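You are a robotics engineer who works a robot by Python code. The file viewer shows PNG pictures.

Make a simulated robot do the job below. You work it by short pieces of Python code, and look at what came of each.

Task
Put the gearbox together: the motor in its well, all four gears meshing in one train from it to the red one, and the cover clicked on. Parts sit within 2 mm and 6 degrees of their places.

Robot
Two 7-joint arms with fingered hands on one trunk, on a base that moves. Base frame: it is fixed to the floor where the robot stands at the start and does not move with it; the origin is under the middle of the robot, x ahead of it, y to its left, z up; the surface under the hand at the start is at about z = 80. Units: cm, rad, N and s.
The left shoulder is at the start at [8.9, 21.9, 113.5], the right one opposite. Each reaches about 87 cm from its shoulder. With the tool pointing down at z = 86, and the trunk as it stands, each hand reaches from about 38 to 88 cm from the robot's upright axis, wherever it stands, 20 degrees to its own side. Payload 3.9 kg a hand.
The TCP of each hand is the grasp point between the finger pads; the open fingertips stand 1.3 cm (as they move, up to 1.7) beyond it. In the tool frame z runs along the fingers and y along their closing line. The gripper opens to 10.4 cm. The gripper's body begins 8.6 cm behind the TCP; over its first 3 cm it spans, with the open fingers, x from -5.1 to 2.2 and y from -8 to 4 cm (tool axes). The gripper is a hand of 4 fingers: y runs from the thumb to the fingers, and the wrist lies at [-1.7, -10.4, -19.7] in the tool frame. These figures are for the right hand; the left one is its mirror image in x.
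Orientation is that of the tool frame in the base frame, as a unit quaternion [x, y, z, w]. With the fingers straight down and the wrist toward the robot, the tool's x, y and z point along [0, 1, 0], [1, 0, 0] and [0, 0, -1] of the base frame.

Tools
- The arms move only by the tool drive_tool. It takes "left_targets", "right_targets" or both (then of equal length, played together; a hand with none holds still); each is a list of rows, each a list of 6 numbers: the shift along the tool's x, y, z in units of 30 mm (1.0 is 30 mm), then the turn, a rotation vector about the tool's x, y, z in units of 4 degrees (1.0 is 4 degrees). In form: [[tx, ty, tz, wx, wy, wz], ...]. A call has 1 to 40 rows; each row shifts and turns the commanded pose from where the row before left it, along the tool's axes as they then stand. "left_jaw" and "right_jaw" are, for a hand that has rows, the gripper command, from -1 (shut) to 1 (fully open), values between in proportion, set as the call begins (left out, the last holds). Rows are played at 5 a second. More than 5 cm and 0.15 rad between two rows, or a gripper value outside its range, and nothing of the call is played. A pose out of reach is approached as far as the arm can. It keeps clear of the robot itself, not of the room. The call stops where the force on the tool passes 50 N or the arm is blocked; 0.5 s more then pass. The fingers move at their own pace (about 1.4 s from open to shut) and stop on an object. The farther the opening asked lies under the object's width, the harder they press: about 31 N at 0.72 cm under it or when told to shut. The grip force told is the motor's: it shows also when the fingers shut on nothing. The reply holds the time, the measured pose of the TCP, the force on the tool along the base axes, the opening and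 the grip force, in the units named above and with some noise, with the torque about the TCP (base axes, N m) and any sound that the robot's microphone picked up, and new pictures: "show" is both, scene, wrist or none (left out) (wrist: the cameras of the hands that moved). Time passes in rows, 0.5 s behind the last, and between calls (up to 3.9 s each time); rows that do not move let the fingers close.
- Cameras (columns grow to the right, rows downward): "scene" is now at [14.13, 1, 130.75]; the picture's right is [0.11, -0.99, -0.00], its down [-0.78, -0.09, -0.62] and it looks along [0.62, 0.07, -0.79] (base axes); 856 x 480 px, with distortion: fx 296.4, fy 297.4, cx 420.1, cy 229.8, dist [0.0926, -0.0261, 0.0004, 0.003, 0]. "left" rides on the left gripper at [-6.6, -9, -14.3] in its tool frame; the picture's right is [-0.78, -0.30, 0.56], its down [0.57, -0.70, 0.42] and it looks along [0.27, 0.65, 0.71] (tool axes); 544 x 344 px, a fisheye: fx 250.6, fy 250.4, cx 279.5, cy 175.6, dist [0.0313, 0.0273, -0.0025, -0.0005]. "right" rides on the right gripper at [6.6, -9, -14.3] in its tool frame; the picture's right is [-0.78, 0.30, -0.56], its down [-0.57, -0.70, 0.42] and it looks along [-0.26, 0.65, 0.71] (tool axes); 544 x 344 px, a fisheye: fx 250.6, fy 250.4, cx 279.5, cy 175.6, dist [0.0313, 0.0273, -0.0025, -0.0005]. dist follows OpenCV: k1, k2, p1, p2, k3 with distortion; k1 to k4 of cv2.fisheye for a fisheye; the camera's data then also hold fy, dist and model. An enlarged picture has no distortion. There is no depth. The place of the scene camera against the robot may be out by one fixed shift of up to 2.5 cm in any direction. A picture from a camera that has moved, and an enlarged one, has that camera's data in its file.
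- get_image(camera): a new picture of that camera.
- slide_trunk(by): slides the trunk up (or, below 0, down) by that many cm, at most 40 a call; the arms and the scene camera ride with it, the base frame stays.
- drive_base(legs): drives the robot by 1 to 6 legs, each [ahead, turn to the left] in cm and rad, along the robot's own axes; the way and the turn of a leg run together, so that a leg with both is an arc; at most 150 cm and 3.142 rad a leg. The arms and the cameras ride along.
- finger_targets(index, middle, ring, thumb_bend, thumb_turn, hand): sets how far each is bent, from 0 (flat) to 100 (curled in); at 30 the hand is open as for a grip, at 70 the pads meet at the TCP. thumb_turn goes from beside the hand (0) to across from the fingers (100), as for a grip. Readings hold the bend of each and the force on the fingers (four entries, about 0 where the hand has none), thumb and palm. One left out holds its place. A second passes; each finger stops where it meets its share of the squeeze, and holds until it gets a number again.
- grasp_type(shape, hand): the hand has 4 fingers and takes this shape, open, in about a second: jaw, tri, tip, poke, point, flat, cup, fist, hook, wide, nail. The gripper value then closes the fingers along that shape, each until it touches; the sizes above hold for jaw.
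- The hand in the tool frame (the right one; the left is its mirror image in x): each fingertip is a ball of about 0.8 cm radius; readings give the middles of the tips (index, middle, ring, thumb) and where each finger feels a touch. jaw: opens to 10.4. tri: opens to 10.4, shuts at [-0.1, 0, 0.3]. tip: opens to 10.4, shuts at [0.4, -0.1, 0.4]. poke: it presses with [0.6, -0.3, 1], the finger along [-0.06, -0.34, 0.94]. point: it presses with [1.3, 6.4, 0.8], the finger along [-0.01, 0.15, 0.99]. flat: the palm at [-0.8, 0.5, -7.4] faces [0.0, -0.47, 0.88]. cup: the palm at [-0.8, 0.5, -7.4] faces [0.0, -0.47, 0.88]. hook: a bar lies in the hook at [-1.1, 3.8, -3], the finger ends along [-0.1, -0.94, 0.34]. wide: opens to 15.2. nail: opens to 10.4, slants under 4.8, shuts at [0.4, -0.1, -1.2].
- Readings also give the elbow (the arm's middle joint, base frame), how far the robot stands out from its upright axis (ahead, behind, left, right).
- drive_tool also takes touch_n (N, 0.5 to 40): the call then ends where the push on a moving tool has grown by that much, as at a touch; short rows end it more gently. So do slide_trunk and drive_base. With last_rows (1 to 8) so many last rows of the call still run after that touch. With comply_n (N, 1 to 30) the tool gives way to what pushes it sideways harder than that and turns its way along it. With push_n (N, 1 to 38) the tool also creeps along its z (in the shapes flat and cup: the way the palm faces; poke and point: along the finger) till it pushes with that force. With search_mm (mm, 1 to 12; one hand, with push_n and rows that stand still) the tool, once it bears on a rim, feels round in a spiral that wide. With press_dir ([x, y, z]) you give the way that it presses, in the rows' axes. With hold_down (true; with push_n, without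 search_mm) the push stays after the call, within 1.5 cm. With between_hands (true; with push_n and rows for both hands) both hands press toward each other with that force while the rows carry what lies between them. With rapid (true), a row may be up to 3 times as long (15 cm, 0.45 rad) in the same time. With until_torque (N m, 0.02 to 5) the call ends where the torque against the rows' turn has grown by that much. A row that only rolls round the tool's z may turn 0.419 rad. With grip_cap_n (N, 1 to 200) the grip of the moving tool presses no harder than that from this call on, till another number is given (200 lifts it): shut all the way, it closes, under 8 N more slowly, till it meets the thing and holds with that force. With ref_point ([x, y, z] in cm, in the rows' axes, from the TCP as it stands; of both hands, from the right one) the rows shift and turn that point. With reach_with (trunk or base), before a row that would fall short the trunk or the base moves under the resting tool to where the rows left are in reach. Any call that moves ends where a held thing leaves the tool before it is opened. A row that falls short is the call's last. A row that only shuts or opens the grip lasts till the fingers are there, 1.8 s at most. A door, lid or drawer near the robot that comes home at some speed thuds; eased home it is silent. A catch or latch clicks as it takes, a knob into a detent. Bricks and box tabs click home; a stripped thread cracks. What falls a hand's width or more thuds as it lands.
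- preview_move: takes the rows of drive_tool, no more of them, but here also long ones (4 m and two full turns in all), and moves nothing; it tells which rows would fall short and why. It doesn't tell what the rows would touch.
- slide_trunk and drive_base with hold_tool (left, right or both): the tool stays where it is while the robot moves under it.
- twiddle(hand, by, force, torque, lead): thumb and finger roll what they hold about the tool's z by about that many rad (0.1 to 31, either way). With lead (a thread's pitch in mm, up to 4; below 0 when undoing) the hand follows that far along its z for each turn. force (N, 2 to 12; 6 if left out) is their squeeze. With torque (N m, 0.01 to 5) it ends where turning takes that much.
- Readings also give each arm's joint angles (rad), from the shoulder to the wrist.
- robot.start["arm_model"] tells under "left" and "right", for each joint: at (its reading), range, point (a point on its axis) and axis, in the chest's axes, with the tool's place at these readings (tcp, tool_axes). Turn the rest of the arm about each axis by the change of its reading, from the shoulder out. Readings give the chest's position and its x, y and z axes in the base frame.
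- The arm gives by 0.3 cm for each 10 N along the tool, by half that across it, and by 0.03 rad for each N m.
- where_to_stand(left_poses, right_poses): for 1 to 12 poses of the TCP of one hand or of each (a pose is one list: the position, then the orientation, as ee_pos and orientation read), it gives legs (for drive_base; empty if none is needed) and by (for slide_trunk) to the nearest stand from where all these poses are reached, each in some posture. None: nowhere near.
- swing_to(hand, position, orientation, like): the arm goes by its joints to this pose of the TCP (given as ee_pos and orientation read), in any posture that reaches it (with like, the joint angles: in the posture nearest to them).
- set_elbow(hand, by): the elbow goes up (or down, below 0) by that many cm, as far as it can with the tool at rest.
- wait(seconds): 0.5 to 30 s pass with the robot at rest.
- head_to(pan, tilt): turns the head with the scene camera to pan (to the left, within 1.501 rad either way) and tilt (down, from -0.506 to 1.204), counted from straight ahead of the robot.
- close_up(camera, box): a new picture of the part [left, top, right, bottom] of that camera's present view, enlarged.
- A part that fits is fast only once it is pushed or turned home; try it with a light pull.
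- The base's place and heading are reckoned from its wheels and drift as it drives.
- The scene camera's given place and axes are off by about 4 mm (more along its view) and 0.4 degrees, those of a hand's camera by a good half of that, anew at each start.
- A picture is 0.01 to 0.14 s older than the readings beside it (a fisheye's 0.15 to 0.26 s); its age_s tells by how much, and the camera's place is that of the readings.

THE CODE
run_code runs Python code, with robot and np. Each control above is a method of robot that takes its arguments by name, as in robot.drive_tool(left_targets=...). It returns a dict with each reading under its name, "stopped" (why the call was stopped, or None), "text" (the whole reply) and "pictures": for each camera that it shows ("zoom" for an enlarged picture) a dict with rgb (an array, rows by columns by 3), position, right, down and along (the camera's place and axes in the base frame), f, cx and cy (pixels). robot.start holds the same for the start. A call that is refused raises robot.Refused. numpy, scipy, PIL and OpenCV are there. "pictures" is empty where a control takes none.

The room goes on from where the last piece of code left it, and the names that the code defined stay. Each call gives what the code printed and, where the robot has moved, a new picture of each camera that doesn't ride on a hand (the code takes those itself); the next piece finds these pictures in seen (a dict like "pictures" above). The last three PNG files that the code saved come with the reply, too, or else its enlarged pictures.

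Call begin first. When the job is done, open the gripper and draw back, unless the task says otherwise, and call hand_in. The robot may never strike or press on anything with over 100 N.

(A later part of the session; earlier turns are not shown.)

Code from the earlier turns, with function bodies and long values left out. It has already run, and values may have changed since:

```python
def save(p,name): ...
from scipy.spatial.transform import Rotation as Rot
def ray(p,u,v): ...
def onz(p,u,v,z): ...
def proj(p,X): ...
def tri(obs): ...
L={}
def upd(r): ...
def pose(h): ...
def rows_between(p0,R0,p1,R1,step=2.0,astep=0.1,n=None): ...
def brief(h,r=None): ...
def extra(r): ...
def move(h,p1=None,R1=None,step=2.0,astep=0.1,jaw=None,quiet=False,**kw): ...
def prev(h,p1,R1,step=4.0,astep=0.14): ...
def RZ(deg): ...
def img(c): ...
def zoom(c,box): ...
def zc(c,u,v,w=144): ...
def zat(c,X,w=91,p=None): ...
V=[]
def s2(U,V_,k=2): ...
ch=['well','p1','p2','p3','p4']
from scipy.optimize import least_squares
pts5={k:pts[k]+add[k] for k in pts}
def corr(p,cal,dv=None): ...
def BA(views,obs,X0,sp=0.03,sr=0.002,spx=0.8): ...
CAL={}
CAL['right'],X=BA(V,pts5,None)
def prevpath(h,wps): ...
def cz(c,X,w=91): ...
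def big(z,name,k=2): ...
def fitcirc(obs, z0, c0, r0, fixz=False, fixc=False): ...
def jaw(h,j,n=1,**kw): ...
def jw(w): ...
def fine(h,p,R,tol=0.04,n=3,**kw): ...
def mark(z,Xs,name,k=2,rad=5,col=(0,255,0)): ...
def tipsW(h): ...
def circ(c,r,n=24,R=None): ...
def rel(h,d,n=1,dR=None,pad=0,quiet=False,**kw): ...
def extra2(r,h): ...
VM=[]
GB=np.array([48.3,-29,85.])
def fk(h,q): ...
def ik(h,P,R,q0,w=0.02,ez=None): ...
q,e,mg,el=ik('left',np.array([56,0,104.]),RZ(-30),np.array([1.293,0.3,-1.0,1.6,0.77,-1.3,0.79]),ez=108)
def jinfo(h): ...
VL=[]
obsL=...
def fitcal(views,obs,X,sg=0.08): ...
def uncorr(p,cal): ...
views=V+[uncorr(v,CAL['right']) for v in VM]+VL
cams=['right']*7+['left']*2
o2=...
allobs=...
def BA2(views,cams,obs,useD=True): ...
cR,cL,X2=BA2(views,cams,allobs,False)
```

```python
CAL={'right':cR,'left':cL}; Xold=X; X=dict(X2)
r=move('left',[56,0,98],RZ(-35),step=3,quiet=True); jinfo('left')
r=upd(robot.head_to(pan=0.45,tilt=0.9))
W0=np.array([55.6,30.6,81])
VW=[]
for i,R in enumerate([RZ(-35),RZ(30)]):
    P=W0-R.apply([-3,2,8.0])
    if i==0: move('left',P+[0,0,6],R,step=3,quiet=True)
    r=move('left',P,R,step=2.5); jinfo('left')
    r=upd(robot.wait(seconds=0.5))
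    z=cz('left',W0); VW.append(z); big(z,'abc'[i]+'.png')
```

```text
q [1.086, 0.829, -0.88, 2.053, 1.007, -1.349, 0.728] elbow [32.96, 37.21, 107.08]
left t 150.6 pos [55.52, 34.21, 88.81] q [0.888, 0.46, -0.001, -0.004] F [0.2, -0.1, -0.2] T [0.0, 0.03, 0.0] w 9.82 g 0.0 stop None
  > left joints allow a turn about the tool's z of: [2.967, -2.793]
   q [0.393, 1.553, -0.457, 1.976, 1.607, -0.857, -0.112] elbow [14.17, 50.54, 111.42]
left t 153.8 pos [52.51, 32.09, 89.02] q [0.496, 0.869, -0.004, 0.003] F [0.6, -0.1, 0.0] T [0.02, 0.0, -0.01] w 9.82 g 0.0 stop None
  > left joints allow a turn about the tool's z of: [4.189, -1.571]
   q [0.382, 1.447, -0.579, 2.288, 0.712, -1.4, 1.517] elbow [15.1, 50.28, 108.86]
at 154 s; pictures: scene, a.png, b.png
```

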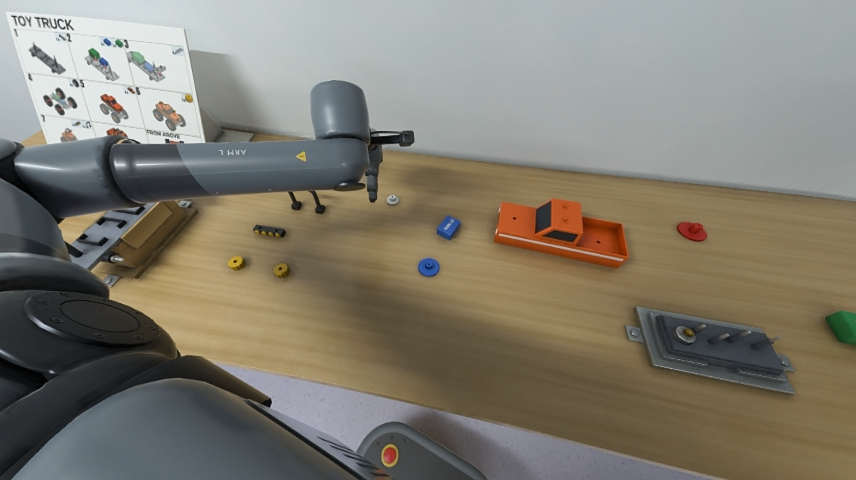

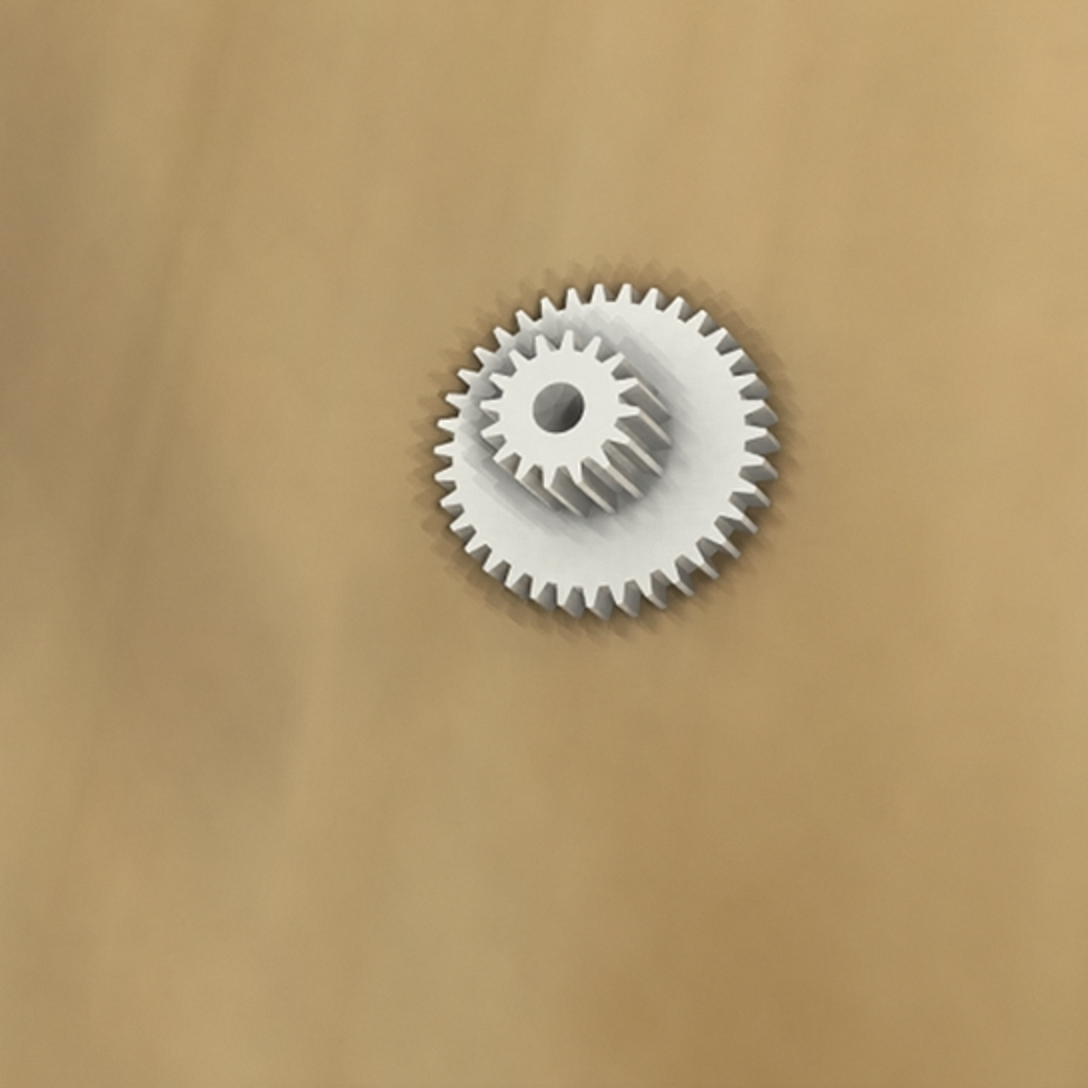

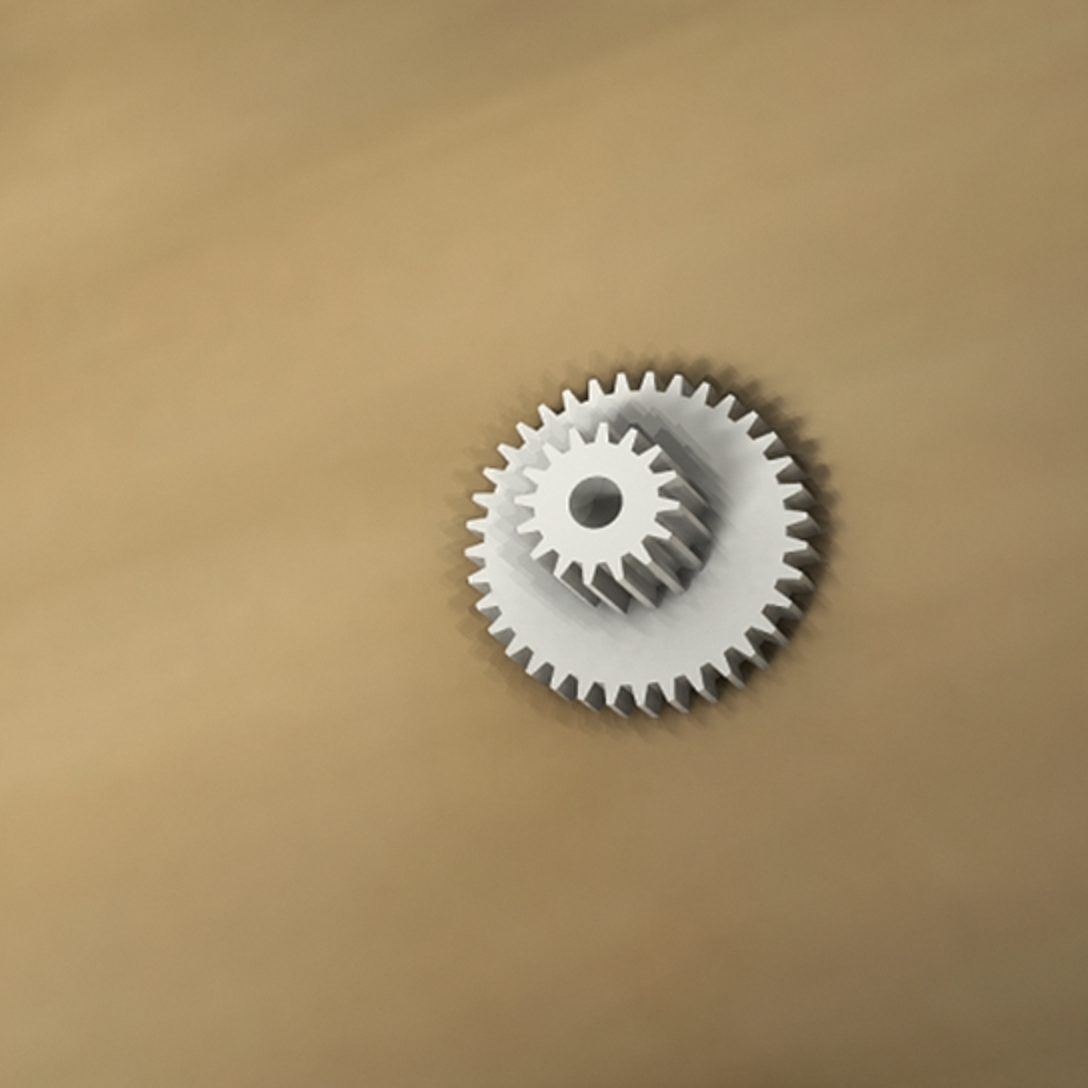

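```python
Wt,res=tri([(VW[0],*s2(558,407)),(VW[1],*s2(595,502))]);print(Wt,res)
print('disc top',fitcirc([(VW[0],[(434,450),(627,285),(766,432),(592,604),(498,329),(738,355)]),(VW[1],[(466,552),(650,372),(807,517),(612,704),(541,406),(775,435)])],80.5,Wt,1.5))
print('disc bottom',fitcirc([(VW[0],[(779,447),(607,620),(716,575)]),(VW[1],[(818,557),(655,717),(766,667)])],80.2,Wt,1.5,fixc=True))
print('bore',fitcirc([(VW[0],[(533,408),(584,406),(558,382),(558,433)]),(VW[1],[(568,502),(622,501),(596,475),(595,528)])],Wt[2],Wt,.25))
print('pin',fitcirc([(VW[0],[(481,405),(569,331),(635,409),(547,483)]),(VW[1],[(514,499),(604,423),(678,505),(587,582)])],Wt[2],Wt,.7))
for shp in ['tip','nail']:
    r=upd(robot.grasp_type(shape=shp,hand='left'))
    for w in [2.6,1.4]:
        r=jaw('left',jw(w),n=2)
        print(shp,w,L['left_gripper_width'],L['left_fingertips'])
    P,R=pose('left')
    z=cz('left',P,91); big(z,'a.png' if shp=='tip' else 'b.png')
```

```text
[55.404 29.825 81.052] [0.053335926603114155, 0.05333592660310733]
disc top (array([55.421, 29.829, 80.116,  1.525]), np.float64(0.076814191816726))
disc bottom (array([   55.404, -1703.294,    80.   ,     1.63 ]), np.float64(0.0728944793910784))
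bore (array([55.406, 29.82 , 81.054,  0.241]), np.float64(0.060588017290818474))
pin (array([55.406, 29.819, 81.073,  0.717]), np.float64(0.07133698710738545))
tip 2.6 2.49 [[-0.77, 1.91, 0.36], [1.14, -0.41, -4.56], [2.98, -0.72, -5.36], [0.01, -2.1, 0.32]]
tip 1.4 1.26 [[-0.87, 1.43, 0.39], [1.08, -0.25, -4.63], [2.98, -0.72, -5.36], [0.0, -1.54, 0.29]]
nail 2.6 2.67 [[-0.89, 2.01, -1.2], [1.08, -0.25, -4.63], [2.98, -0.72, -5.36], [-0.04, -2.28, -1.29]]
nail 1.4 1.39 [[-0.75, 1.4, -1.18], [1.07, -0.42, -4.48], [2.98, -0.72, -5.36], [-0.09, -1.59, -1.28]]
at 163 s; pictures: scene, a.png, b.png
```

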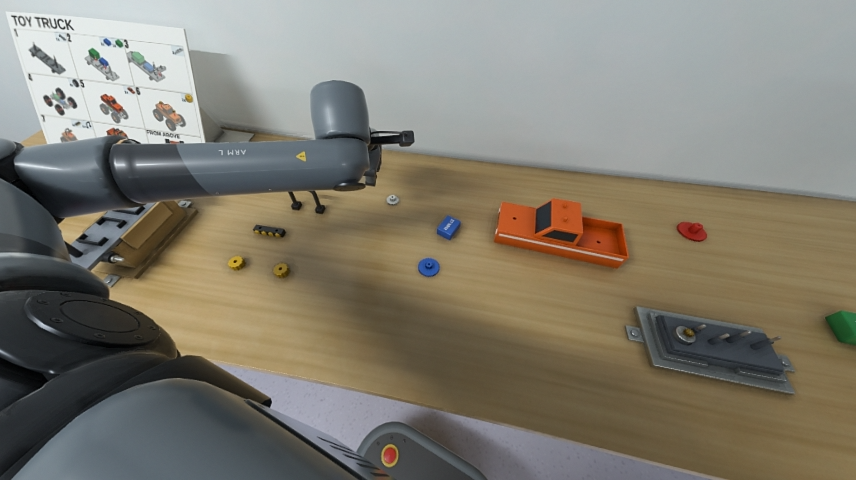

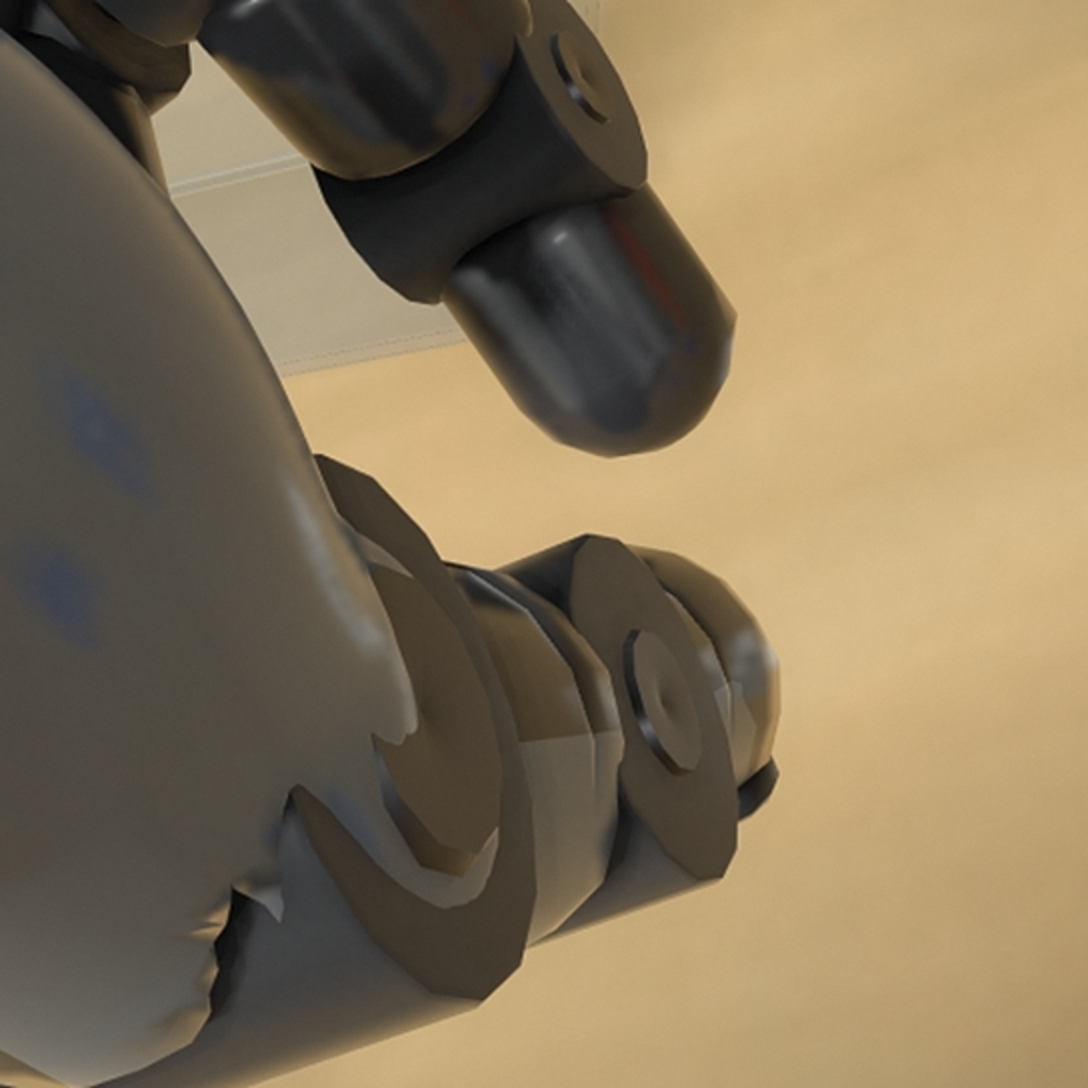

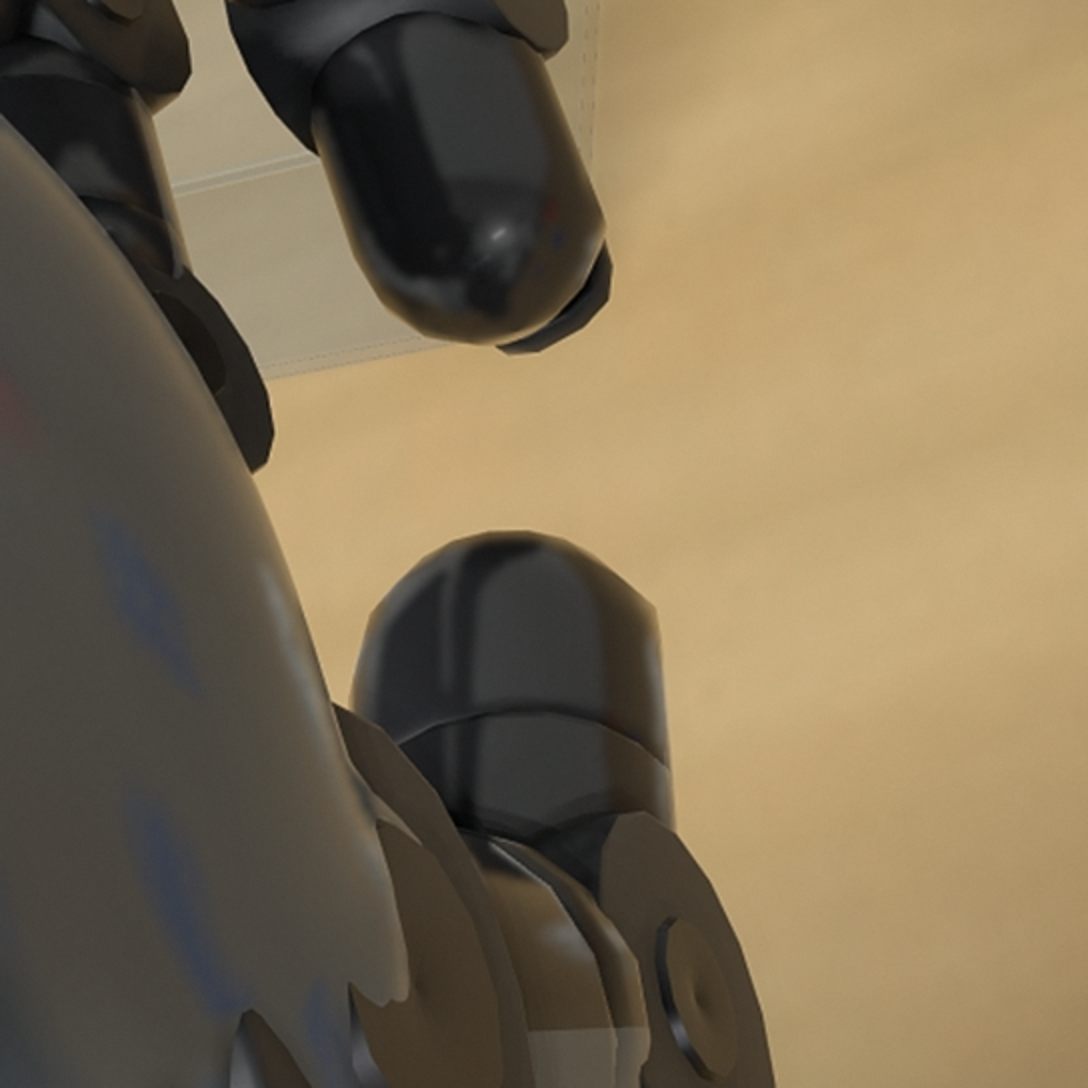

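```python
for nm,p,yaws in [('p1',X['p1'],[-10,0,10]),('p2',X['p2'],[0,10,20]),('p3',X['p3'],[-30,-15])]:
    for yaw in yaws:
        for ez in [106,112]:
            q,e,mg,el=ik('left',np.array([p[0],p[1],86.5]),RZ(yaw),np.array([1.293,0.147,-1.18,1.651,0.661,-1.494,1.218]),ez=ez);print(nm,yaw,ez,q,round(e,2),round(mg,2),el)
r=upd(robot.grasp_type(shape='tri',hand='left'))
for w in [2.6,1.6,0.8]:
    r=jaw('left',jw(w),n=2)
    print(w,L['left_gripper_width'],L['left_fingertips'])
```

```text
p1 -10 106 [ 1.383 -0.035 -1.381  1.406  0.664 -1.477  1.583] 0.0 0.37 [ 35.097  11.258 105.999]
p1 -10 112 [ 1.606  0.022 -1.55   1.445  0.89  -1.338  1.731] 0.0 0.42 [ 36.108  10.935 111.998]
p1 0 106 [ 1.396 -0.103 -1.372  1.329  0.67  -1.577  1.714] 0.0 0.3 [ 34.289   9.436 105.999]
p1 0 112 [ 1.626 -0.043 -1.546  1.373  0.932 -1.437  1.86 ] 0.0 0.36 [ 35.329   9.137 111.998]
p1 10 106 [ 1.409 -0.177 -1.356  1.231  0.683 -1.668  1.833] 0.0 0.22 [ 33.248   7.493 105.999]
p1 10 112 [ 1.647 -0.113 -1.54   1.281  0.987 -1.526  1.978] 0.0 0.29 [ 34.341   7.238 111.998]
p2 0 106 [ 1.413 -0.198 -1.357  1.209  0.663 -1.562  1.694] 0.0 0.2 [ 32.932   6.969 105.999]
p2 0 112 [ 1.654 -0.133 -1.545  1.26   0.96  -1.421  1.844] 0.0 0.27 [ 34.036   6.713 111.998]
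p2 10 106 [ 1.425 -0.282 -1.333  1.093  0.666 -1.648  1.805] 0.0 0.12 [ 31.557   4.945 106.   ]
p2 10 112 [ 1.68  -0.21  -1.541  1.154  1.019 -1.505  1.955] 0.0 0.19 [ 32.764   4.758 111.998]
p2 20 106 [ 1.438 -0.381 -1.292  0.94   0.659 -1.719  1.898] 0.0 0.02 [ 29.708   2.705 106.026]
p2 20 112 [ 1.713 -0.297 -1.541  1.017  1.095 -1.573  2.053] 0.0 0.1 [ 31.116   2.647 111.997]
p3 -30 106 [ 1.394 -0.11  -1.341  1.238  0.706 -1.219  1.207] 0.0 0.29 [ 34.207   9.268 106.   ]
p3 -30 112 [ 1.627 -0.046 -1.552  1.278  0.944 -1.065  1.368] 0.0 0.36 [ 35.292   9.061 111.998]
p3 -15 106 [ 1.411 -0.2   -1.337  1.144  0.66  -1.366  1.431] 0.0 0.2 [ 32.907   6.929 106.   ]
p3 -15 112 [ 1.655 -0.132 -1.555  1.196  0.953 -1.22   1.591] 0.0 0.27 [ 34.058   6.75  111.998]
2.6 2.46 [[-0.93, 2.1, 0.42], [1.1, 2.08, 0.39], [2.98, -0.72, -5.36], [0.04, -2.08, 0.31]]
1.6 1.81 [[-0.78, 1.61, 0.45], [1.05, 1.55, 0.41], [2.98, -0.72, -5.36], [-0.06, -1.58, 0.26]]
0.8 0.73 [[-0.85, 1.22, 0.4], [1.18, 1.08, 0.38], [2.98, -0.72, -5.36], [-0.03, -1.15, 0.29]]
at 169 s; pictures: scene
```

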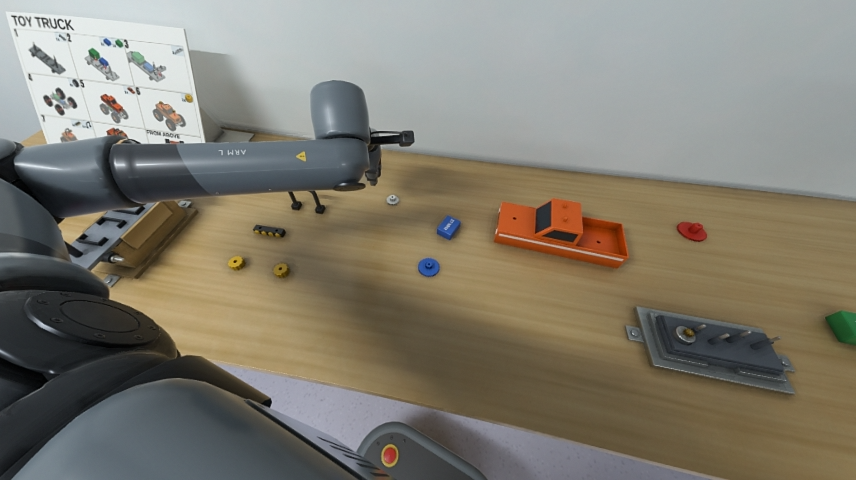

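```python
r=jaw('left',jw(1.3),n=2)
Rg=RZ(0)
r=move('left',[50.5,29,84],Rg,step=1.5,quiet=True)
r=move('left',[50.5,29,82],Rg,step=0.5)
r=rel('left',[0,0,-1.3],n=26,touch_n=2)
r=upd(robot.wait(seconds=0.6)); brief('left'); extra2(r,'left'); print(L['left_fingertips'],L['left_finger forces'])
```

```text
left t 172.4 pos [50.54, 29.02, 82.07] q [0.705, 0.709, -0.001, -0.001] F [-0.2, -0.1, -0.3] T [-0.02, 0.0, -0.01] w 1.29 g 0.2 stop None
  > left joints allow a turn about the tool's z of: [3.84, -1.92]
left t 176.2 pos [50.54, 29.02, 81.27] q [0.706, 0.709, -0.001, -0.001] F [-0.5, -0.6, -0.6] T [0.01, 0.06, -0.03] w 1.3 g 0.2 stop stopped in row 17 (left hand): the force on the tool changed by as much as was asked; the commanded pose now lies on the row's line, as far along as the tool got
  > left_touch: [-, -, -, [-0.27, -1.96, 1.19]]
left t 176.8 pos [50.54, 29.02, 81.27] q [0.706, 0.709, -0.001, -0.001] F [-0.3, -0.2, 0.6] T [-0.01, -0.02, 0.02] w 1.37 g 0.1 stop None
  > left_mean force: [0.03, 0.3, 0.24]
  > left_touch: [-, -, -, [-0.43, -1.93, 1.25]]
[[-0.85, 1.38, 0.39], [1.04, 1.38, 0.42], [2.98, -0.72, -5.36], [-0.01, -1.43, 0.35]] [0.1, 0.0, 0.0, 0.0, 0.5, 0.0]
at 177 s; pictures: scene
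```

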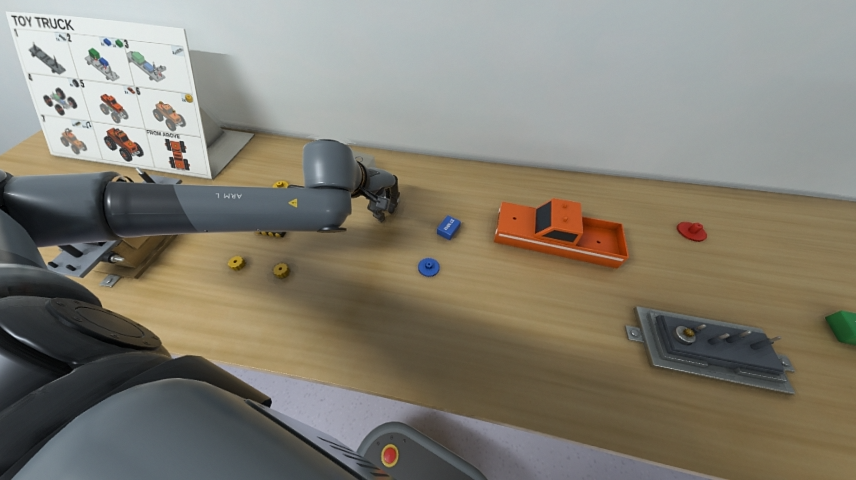

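```python
r=rel('left',[0,0,3],n=4,quiet=True)
r=jaw('left',jw(2.0),n=2)
WC=np.array([55.41,29.83,81.2])
Pg=WC-Rg.apply([0.12,0.15,0]);Pg[2]=82.9
r=move('left',Pg+[0,0,1.2],Rg,step=1.2,quiet=True)
r=move('left',Pg,Rg,step=0.3)
r=upd(robot.wait(seconds=0.5));brief('left')
z=cz('left',WC,91); P,R=pose('left')
mark(z,np.r_[[WC],circ([WC[0],WC[1],80.3],1.52,36),tipsW('left')],'a.png',rad=3)
```

```text
left t 181.4 pos [55.24, 29.66, 82.84] q [0.708, 0.706, 0.0, 0.003] F [-0.6, 0.1, -0.5] T [0.01, 0.02, 0.02] w 1.92 g 0.0 stop None
  > left joints allow a turn about the tool's z of: [3.665, -2.094]
left t 181.9 pos [55.22, 29.67, 82.85] q [0.708, 0.706, 0.0, 0.003] F [0.0, 0.2, 0.0] T [0.02, -0.03, 0.0] w 1.92 g 0.2 stop None
at 182 s; pictures: scene, a.png
```

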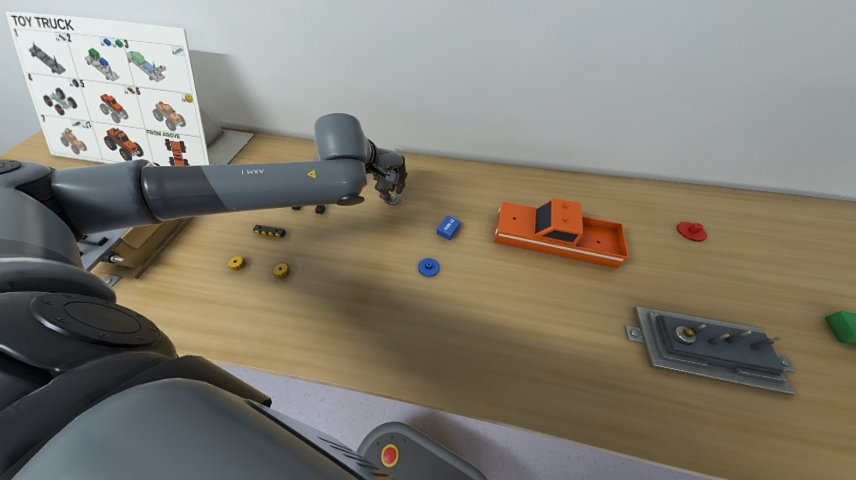

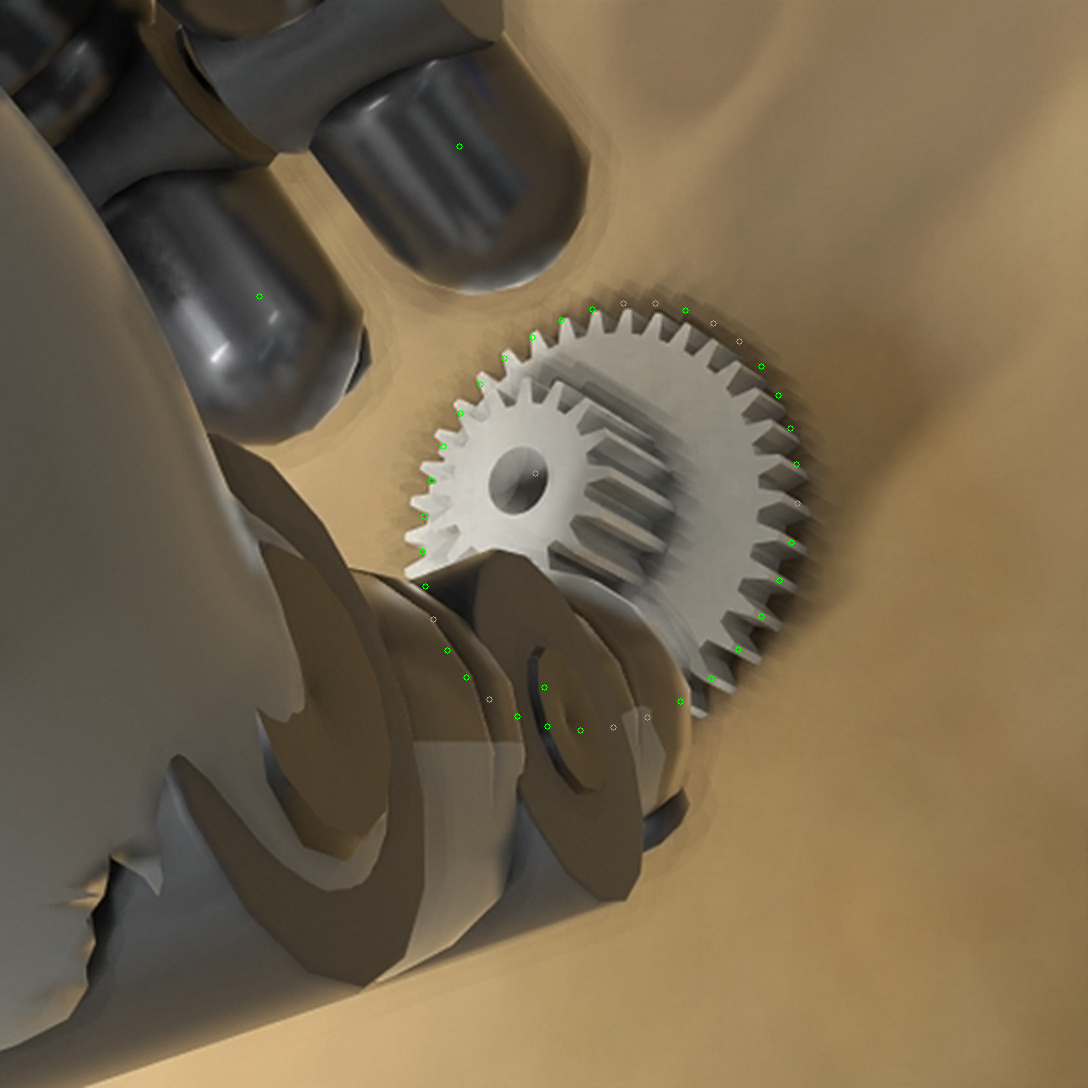

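```python
c1=onz(z,*s2(519,480),81.25); print(c1)
print(fitcirc([(z,[(405,538),(410,500),(506,350),(628,309),(716,339),(779,421),(790,516),(733,652)])],80.3,c1,1.52,fixz=True))
WC[:2]=c1[:2]
Pg=WC-Rg.apply([0.12,0.15,0]);Pg[2]=81.45
r=move('left',Pg,Rg,step=0.12,touch_n=2)
r=jaw('left',-1,n=8,grip_cap_n=5); brief('left'); extra2(r,'left'); print(L['left_fingertips'],L['left_finger forces'])
z=cz('left',WC,91); big(z,'a.png')
```

```text
[55.401 29.935 81.25 ]
(array([55.401, 29.954, 80.3  ,  1.561]), np.float64(0.0225227398511596))
left t 184.6 pos [55.26, 29.83, 81.45] q [0.708, 0.706, 0.002, -0.002] F [-0.8, 0.4, -0.2] T [-0.04, 0.04, -0.02] w 1.92 g 0.0 stop None
  > left joints allow a turn about the tool's z of: [3.665, -2.094]
left t 186.8 pos [55.11, 29.87, 81.49] q [0.708, 0.706, 0.002, -0.002] F [0.2, -0.1, 2.6] T [0.04, -0.04, 0.01] w 0.86 g 5.5 stop None
  > left_mean force: [-0.08, 0.23, 2.09]
  > left_touch: [[-0.4, 1.26, 1.16], [0.73, 0.98, 1.17], -, [-0.08, -0.9, 0.54]]
[[-0.83, 1.09, 0.38], [1.09, 1.3, 0.4], [2.96, -0.65, -6.18], [0.0, -1.38, 0.27]] [3.2, 3.3, 0.0, 0.1, 7.4, 0.1]
at 187 s; pictures: scene, a.png
```

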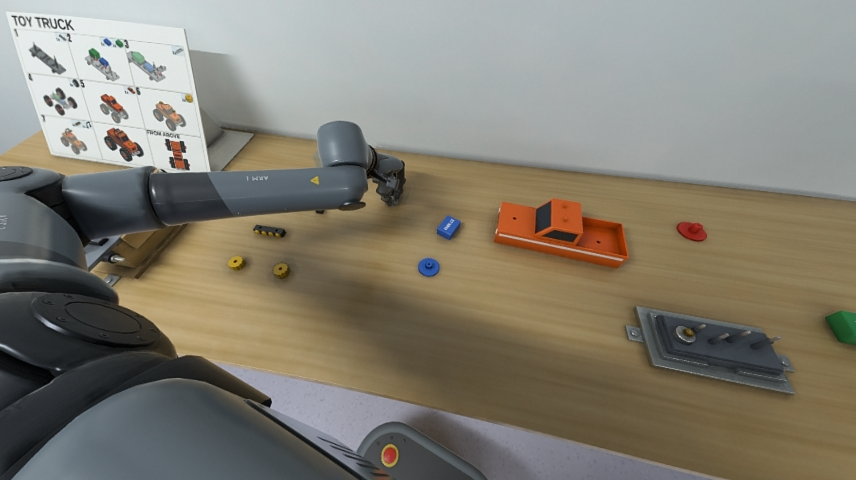

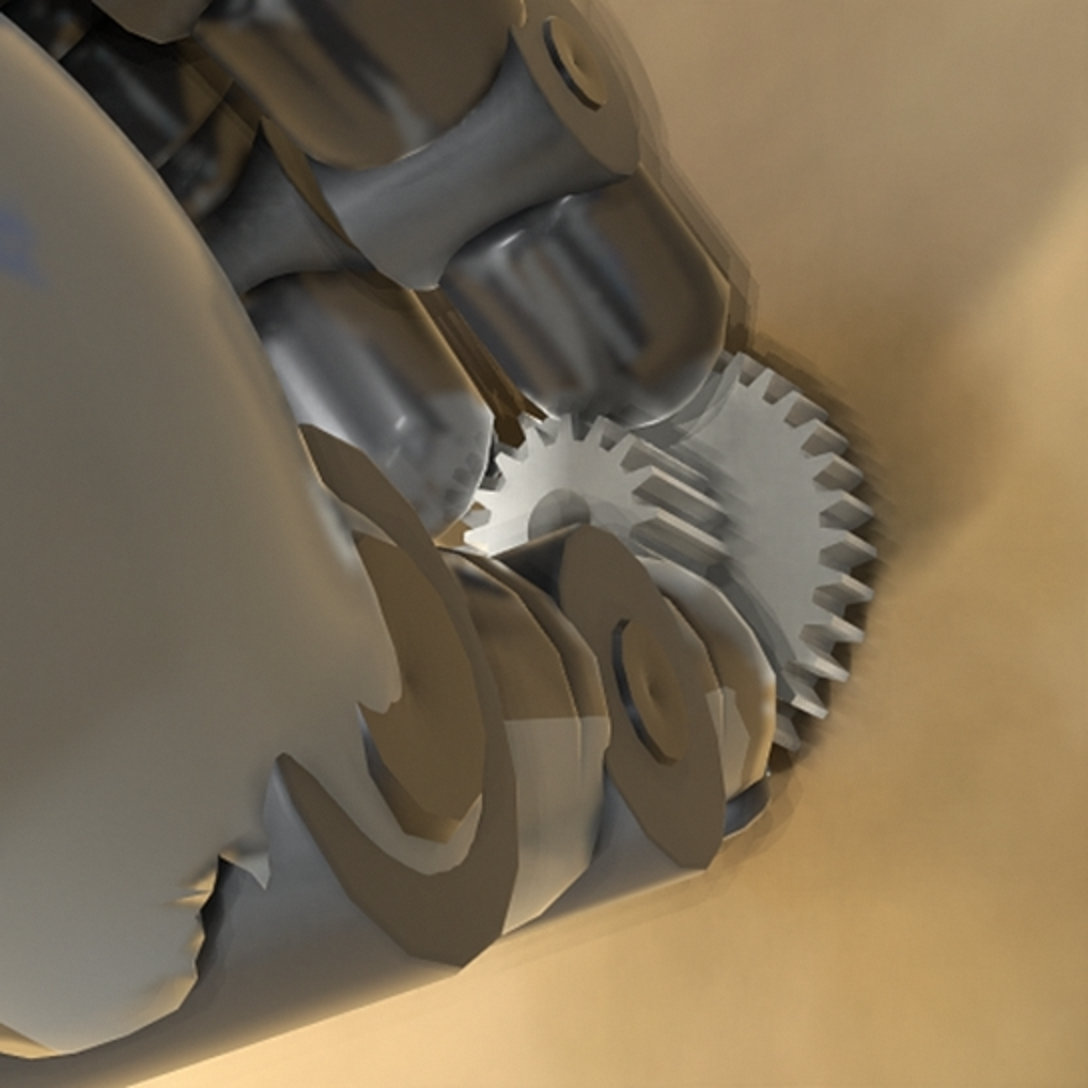

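```python
r=jaw('left',jw(1.5),n=2); brief('left')
r=rel('left',[0.05,0,0.16],n=2,pad=2)
r=jaw('left',-1,n=8,grip_cap_n=5); brief('left'); extra2(r,'left'); print(L['left_fingertips'],L['left_finger forces'])
z=cz('left',WC,91); big(z,'a.png')
```

```text
left t 188.0 pos [55.28, 29.93, 81.5] q [0.708, 0.706, 0.001, -0.002] F [-0.1, -0.8, 0.9] T [-0.01, -0.02, 0.0] w 1.47 g 0.1 stop None
left t 189.3 pos [55.14, 29.82, 81.52] q [0.708, 0.706, 0.002, -0.002] F [-1.0, 0.0, -0.7] T [-0.03, -0.02, 0.01] w 1.52 g 0.1 stop None
  > left_mean force: [0.2, -0.05, 0.06]
left t 191.2 pos [55.24, 29.86, 81.58] q [0.708, 0.706, 0.002, -0.002] F [-0.2, -0.2, 1.5] T [-0.02, -0.02, 0.02] w 0.57 g 5.5 stop None
  > left_mean force: [0.19, -0.03, 0.92]
  > left_touch: [[-0.46, 1.17, 1.28], [0.73, 0.91, 1.34], -, [-0.07, -0.95, 0.54]]
[[-0.81, 1.01, 0.39], [1.06, 1.12, 0.49], [3.04, -0.63, -6.15], [-0.01, -1.37, 0.34]] [3.1, 3.1, 0.0, 0.0, 7.1, 0.0]
at 191 s; pictures: scene, a.png
```

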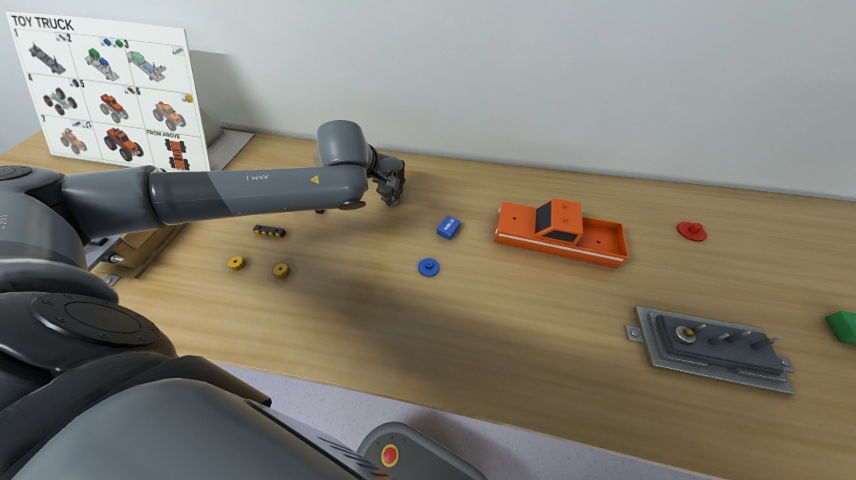

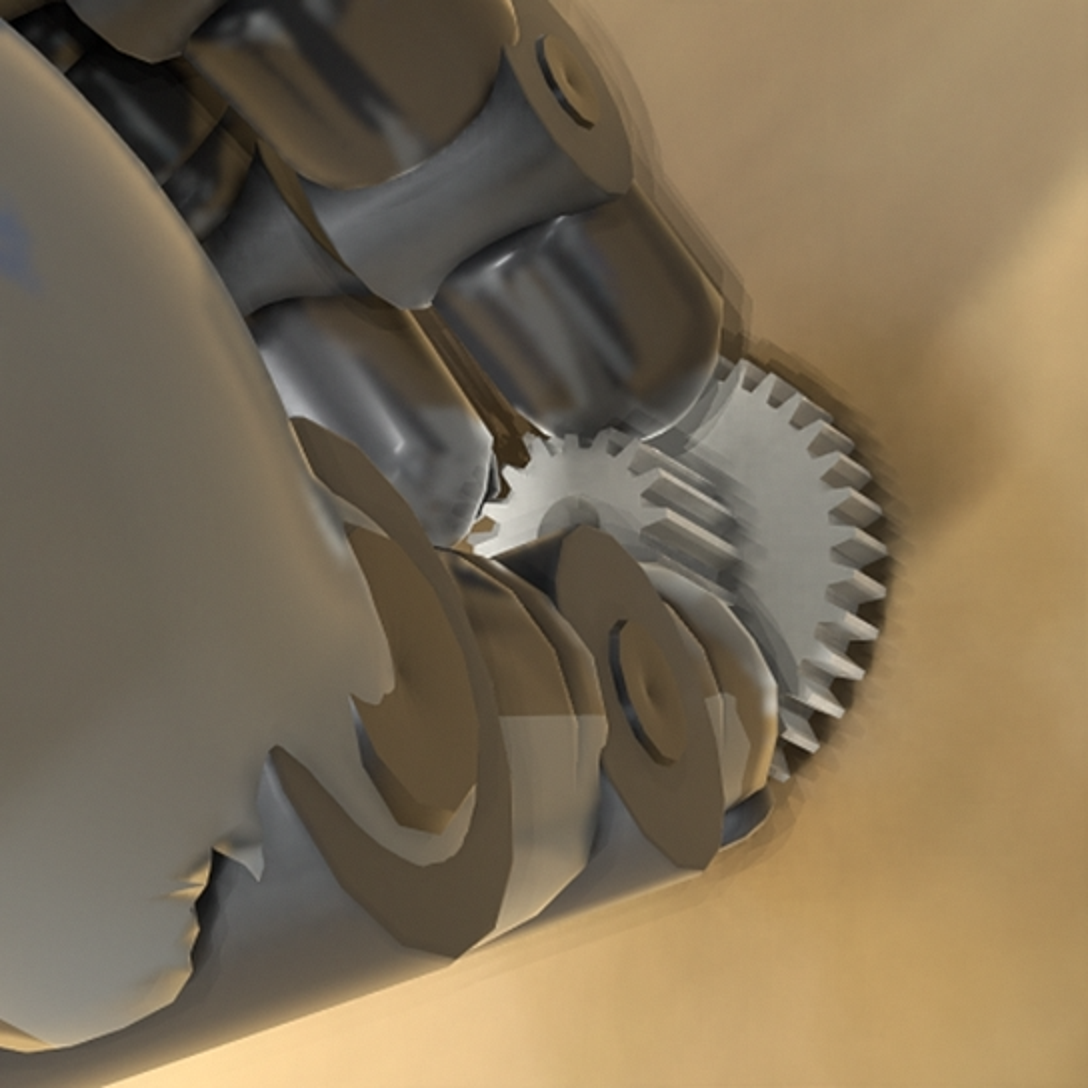

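```python
zs=zoom('scene',[362,178,426,214]); big(zs,'a.png')
```

```text
at 191 s; pictures: a.png
```

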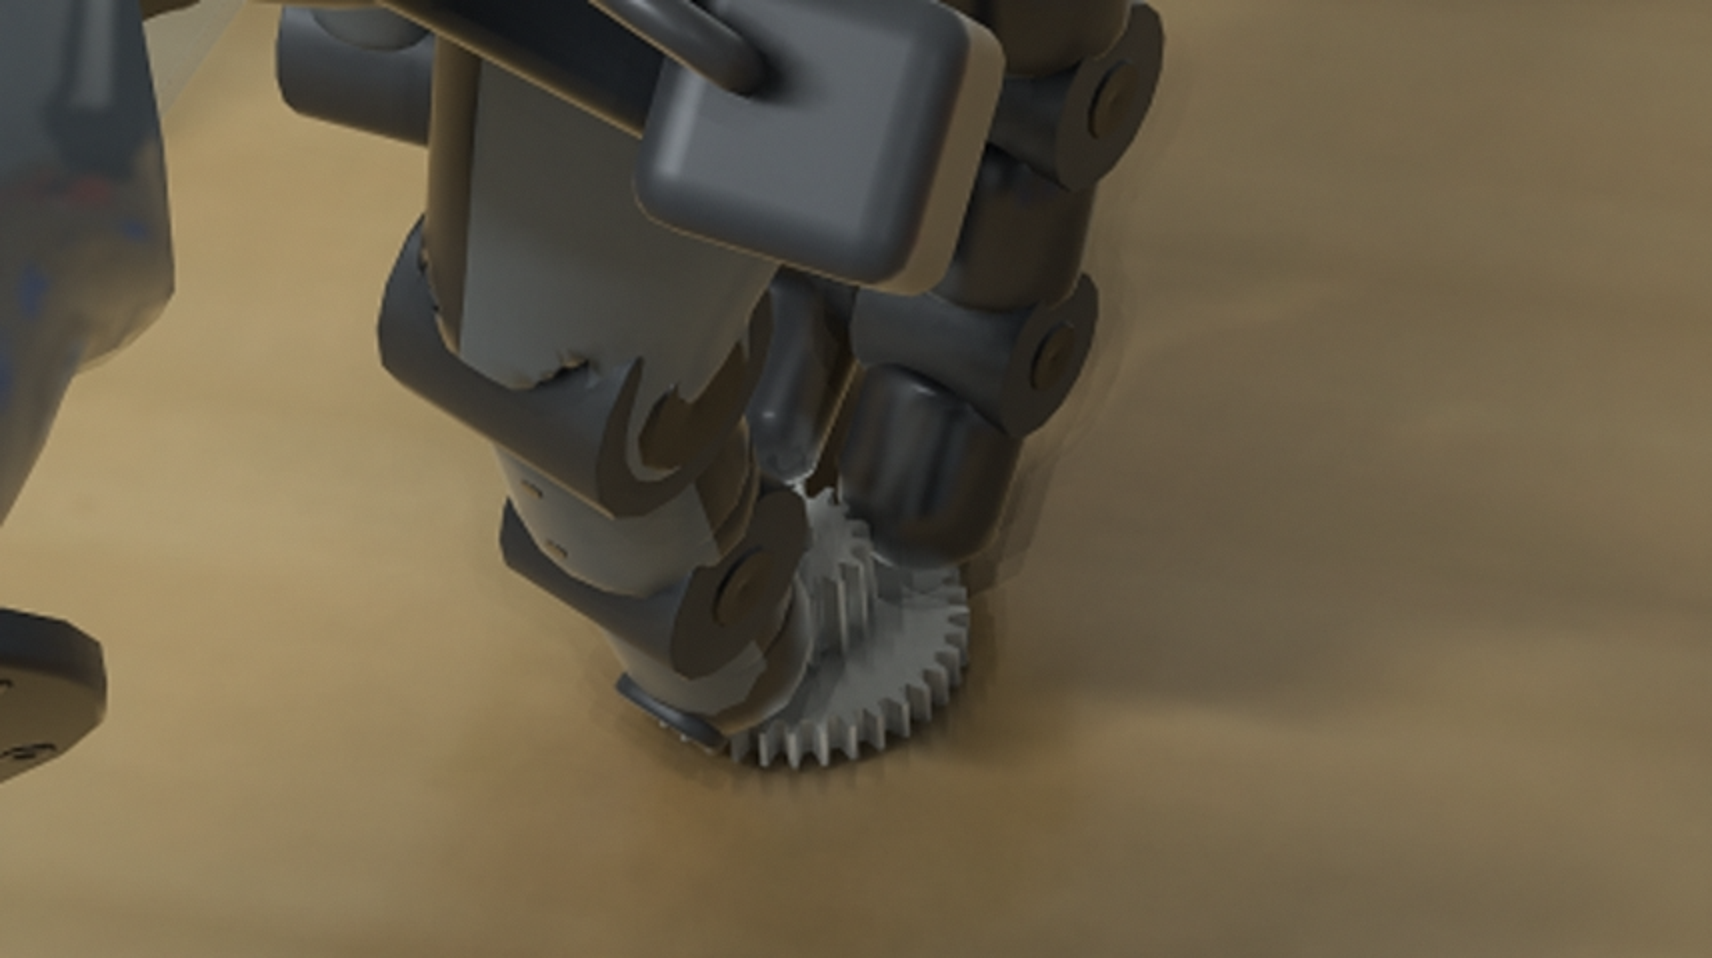

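```python
r=jaw('left',jw(1.4),n=2); brief('left')
r=rel('left',[0.0,0,0.14],n=2,pad=2)
r=jaw('left',-1,n=8,grip_cap_n=4); brief('left'); extra2(r,'left'); print(L['left_fingertips'],L['left_finger forces'])
z=cz('left',WC,91); big(z,'a.png')
zs=zoom('scene',[362,178,426,214]); save(zs,'b.png')
```

```text
left t 192.2 pos [55.15, 29.85, 81.58] q [0.708, 0.706, 0.002, -0.002] F [-0.8, -0.2, -0.2] T [-0.02, -0.05, -0.05] w 1.45 g 0.1 stop None
left t 193.1 pos [55.24, 29.92, 81.76] q [0.708, 0.706, 0.002, -0.002] F [0.8, 0.1, -1.1] T [0.01, 0.0, 0.01] w 1.45 g 0.0 stop None
  > left_mean force: [0.02, 0.11, 0.21]
left t 195.1 pos [55.23, 29.93, 81.77] q [0.708, 0.706, 0.002, -0.002] F [-0.1, -1.3, 0.5] T [0.02, -0.03, 0.03] w 0.41 g 3.2 stop None
  > left_mean force: [0.06, -0.04, 0.45]
  > left_touch: [[-0.4, 0.8, 0.55], [0.49, 0.41, 0.33], -, [-0.04, -0.36, 0.32]]
[[-0.76, 1.25, 0.44], [1.09, 0.71, 0.36], [2.97, -0.69, -5.88], [-0.01, -1.12, 0.32]] [3.1, 0.5, 0.0, 0.0, 2.8, 0.0]
at 195 s; pictures: scene, a.png, b.png
```

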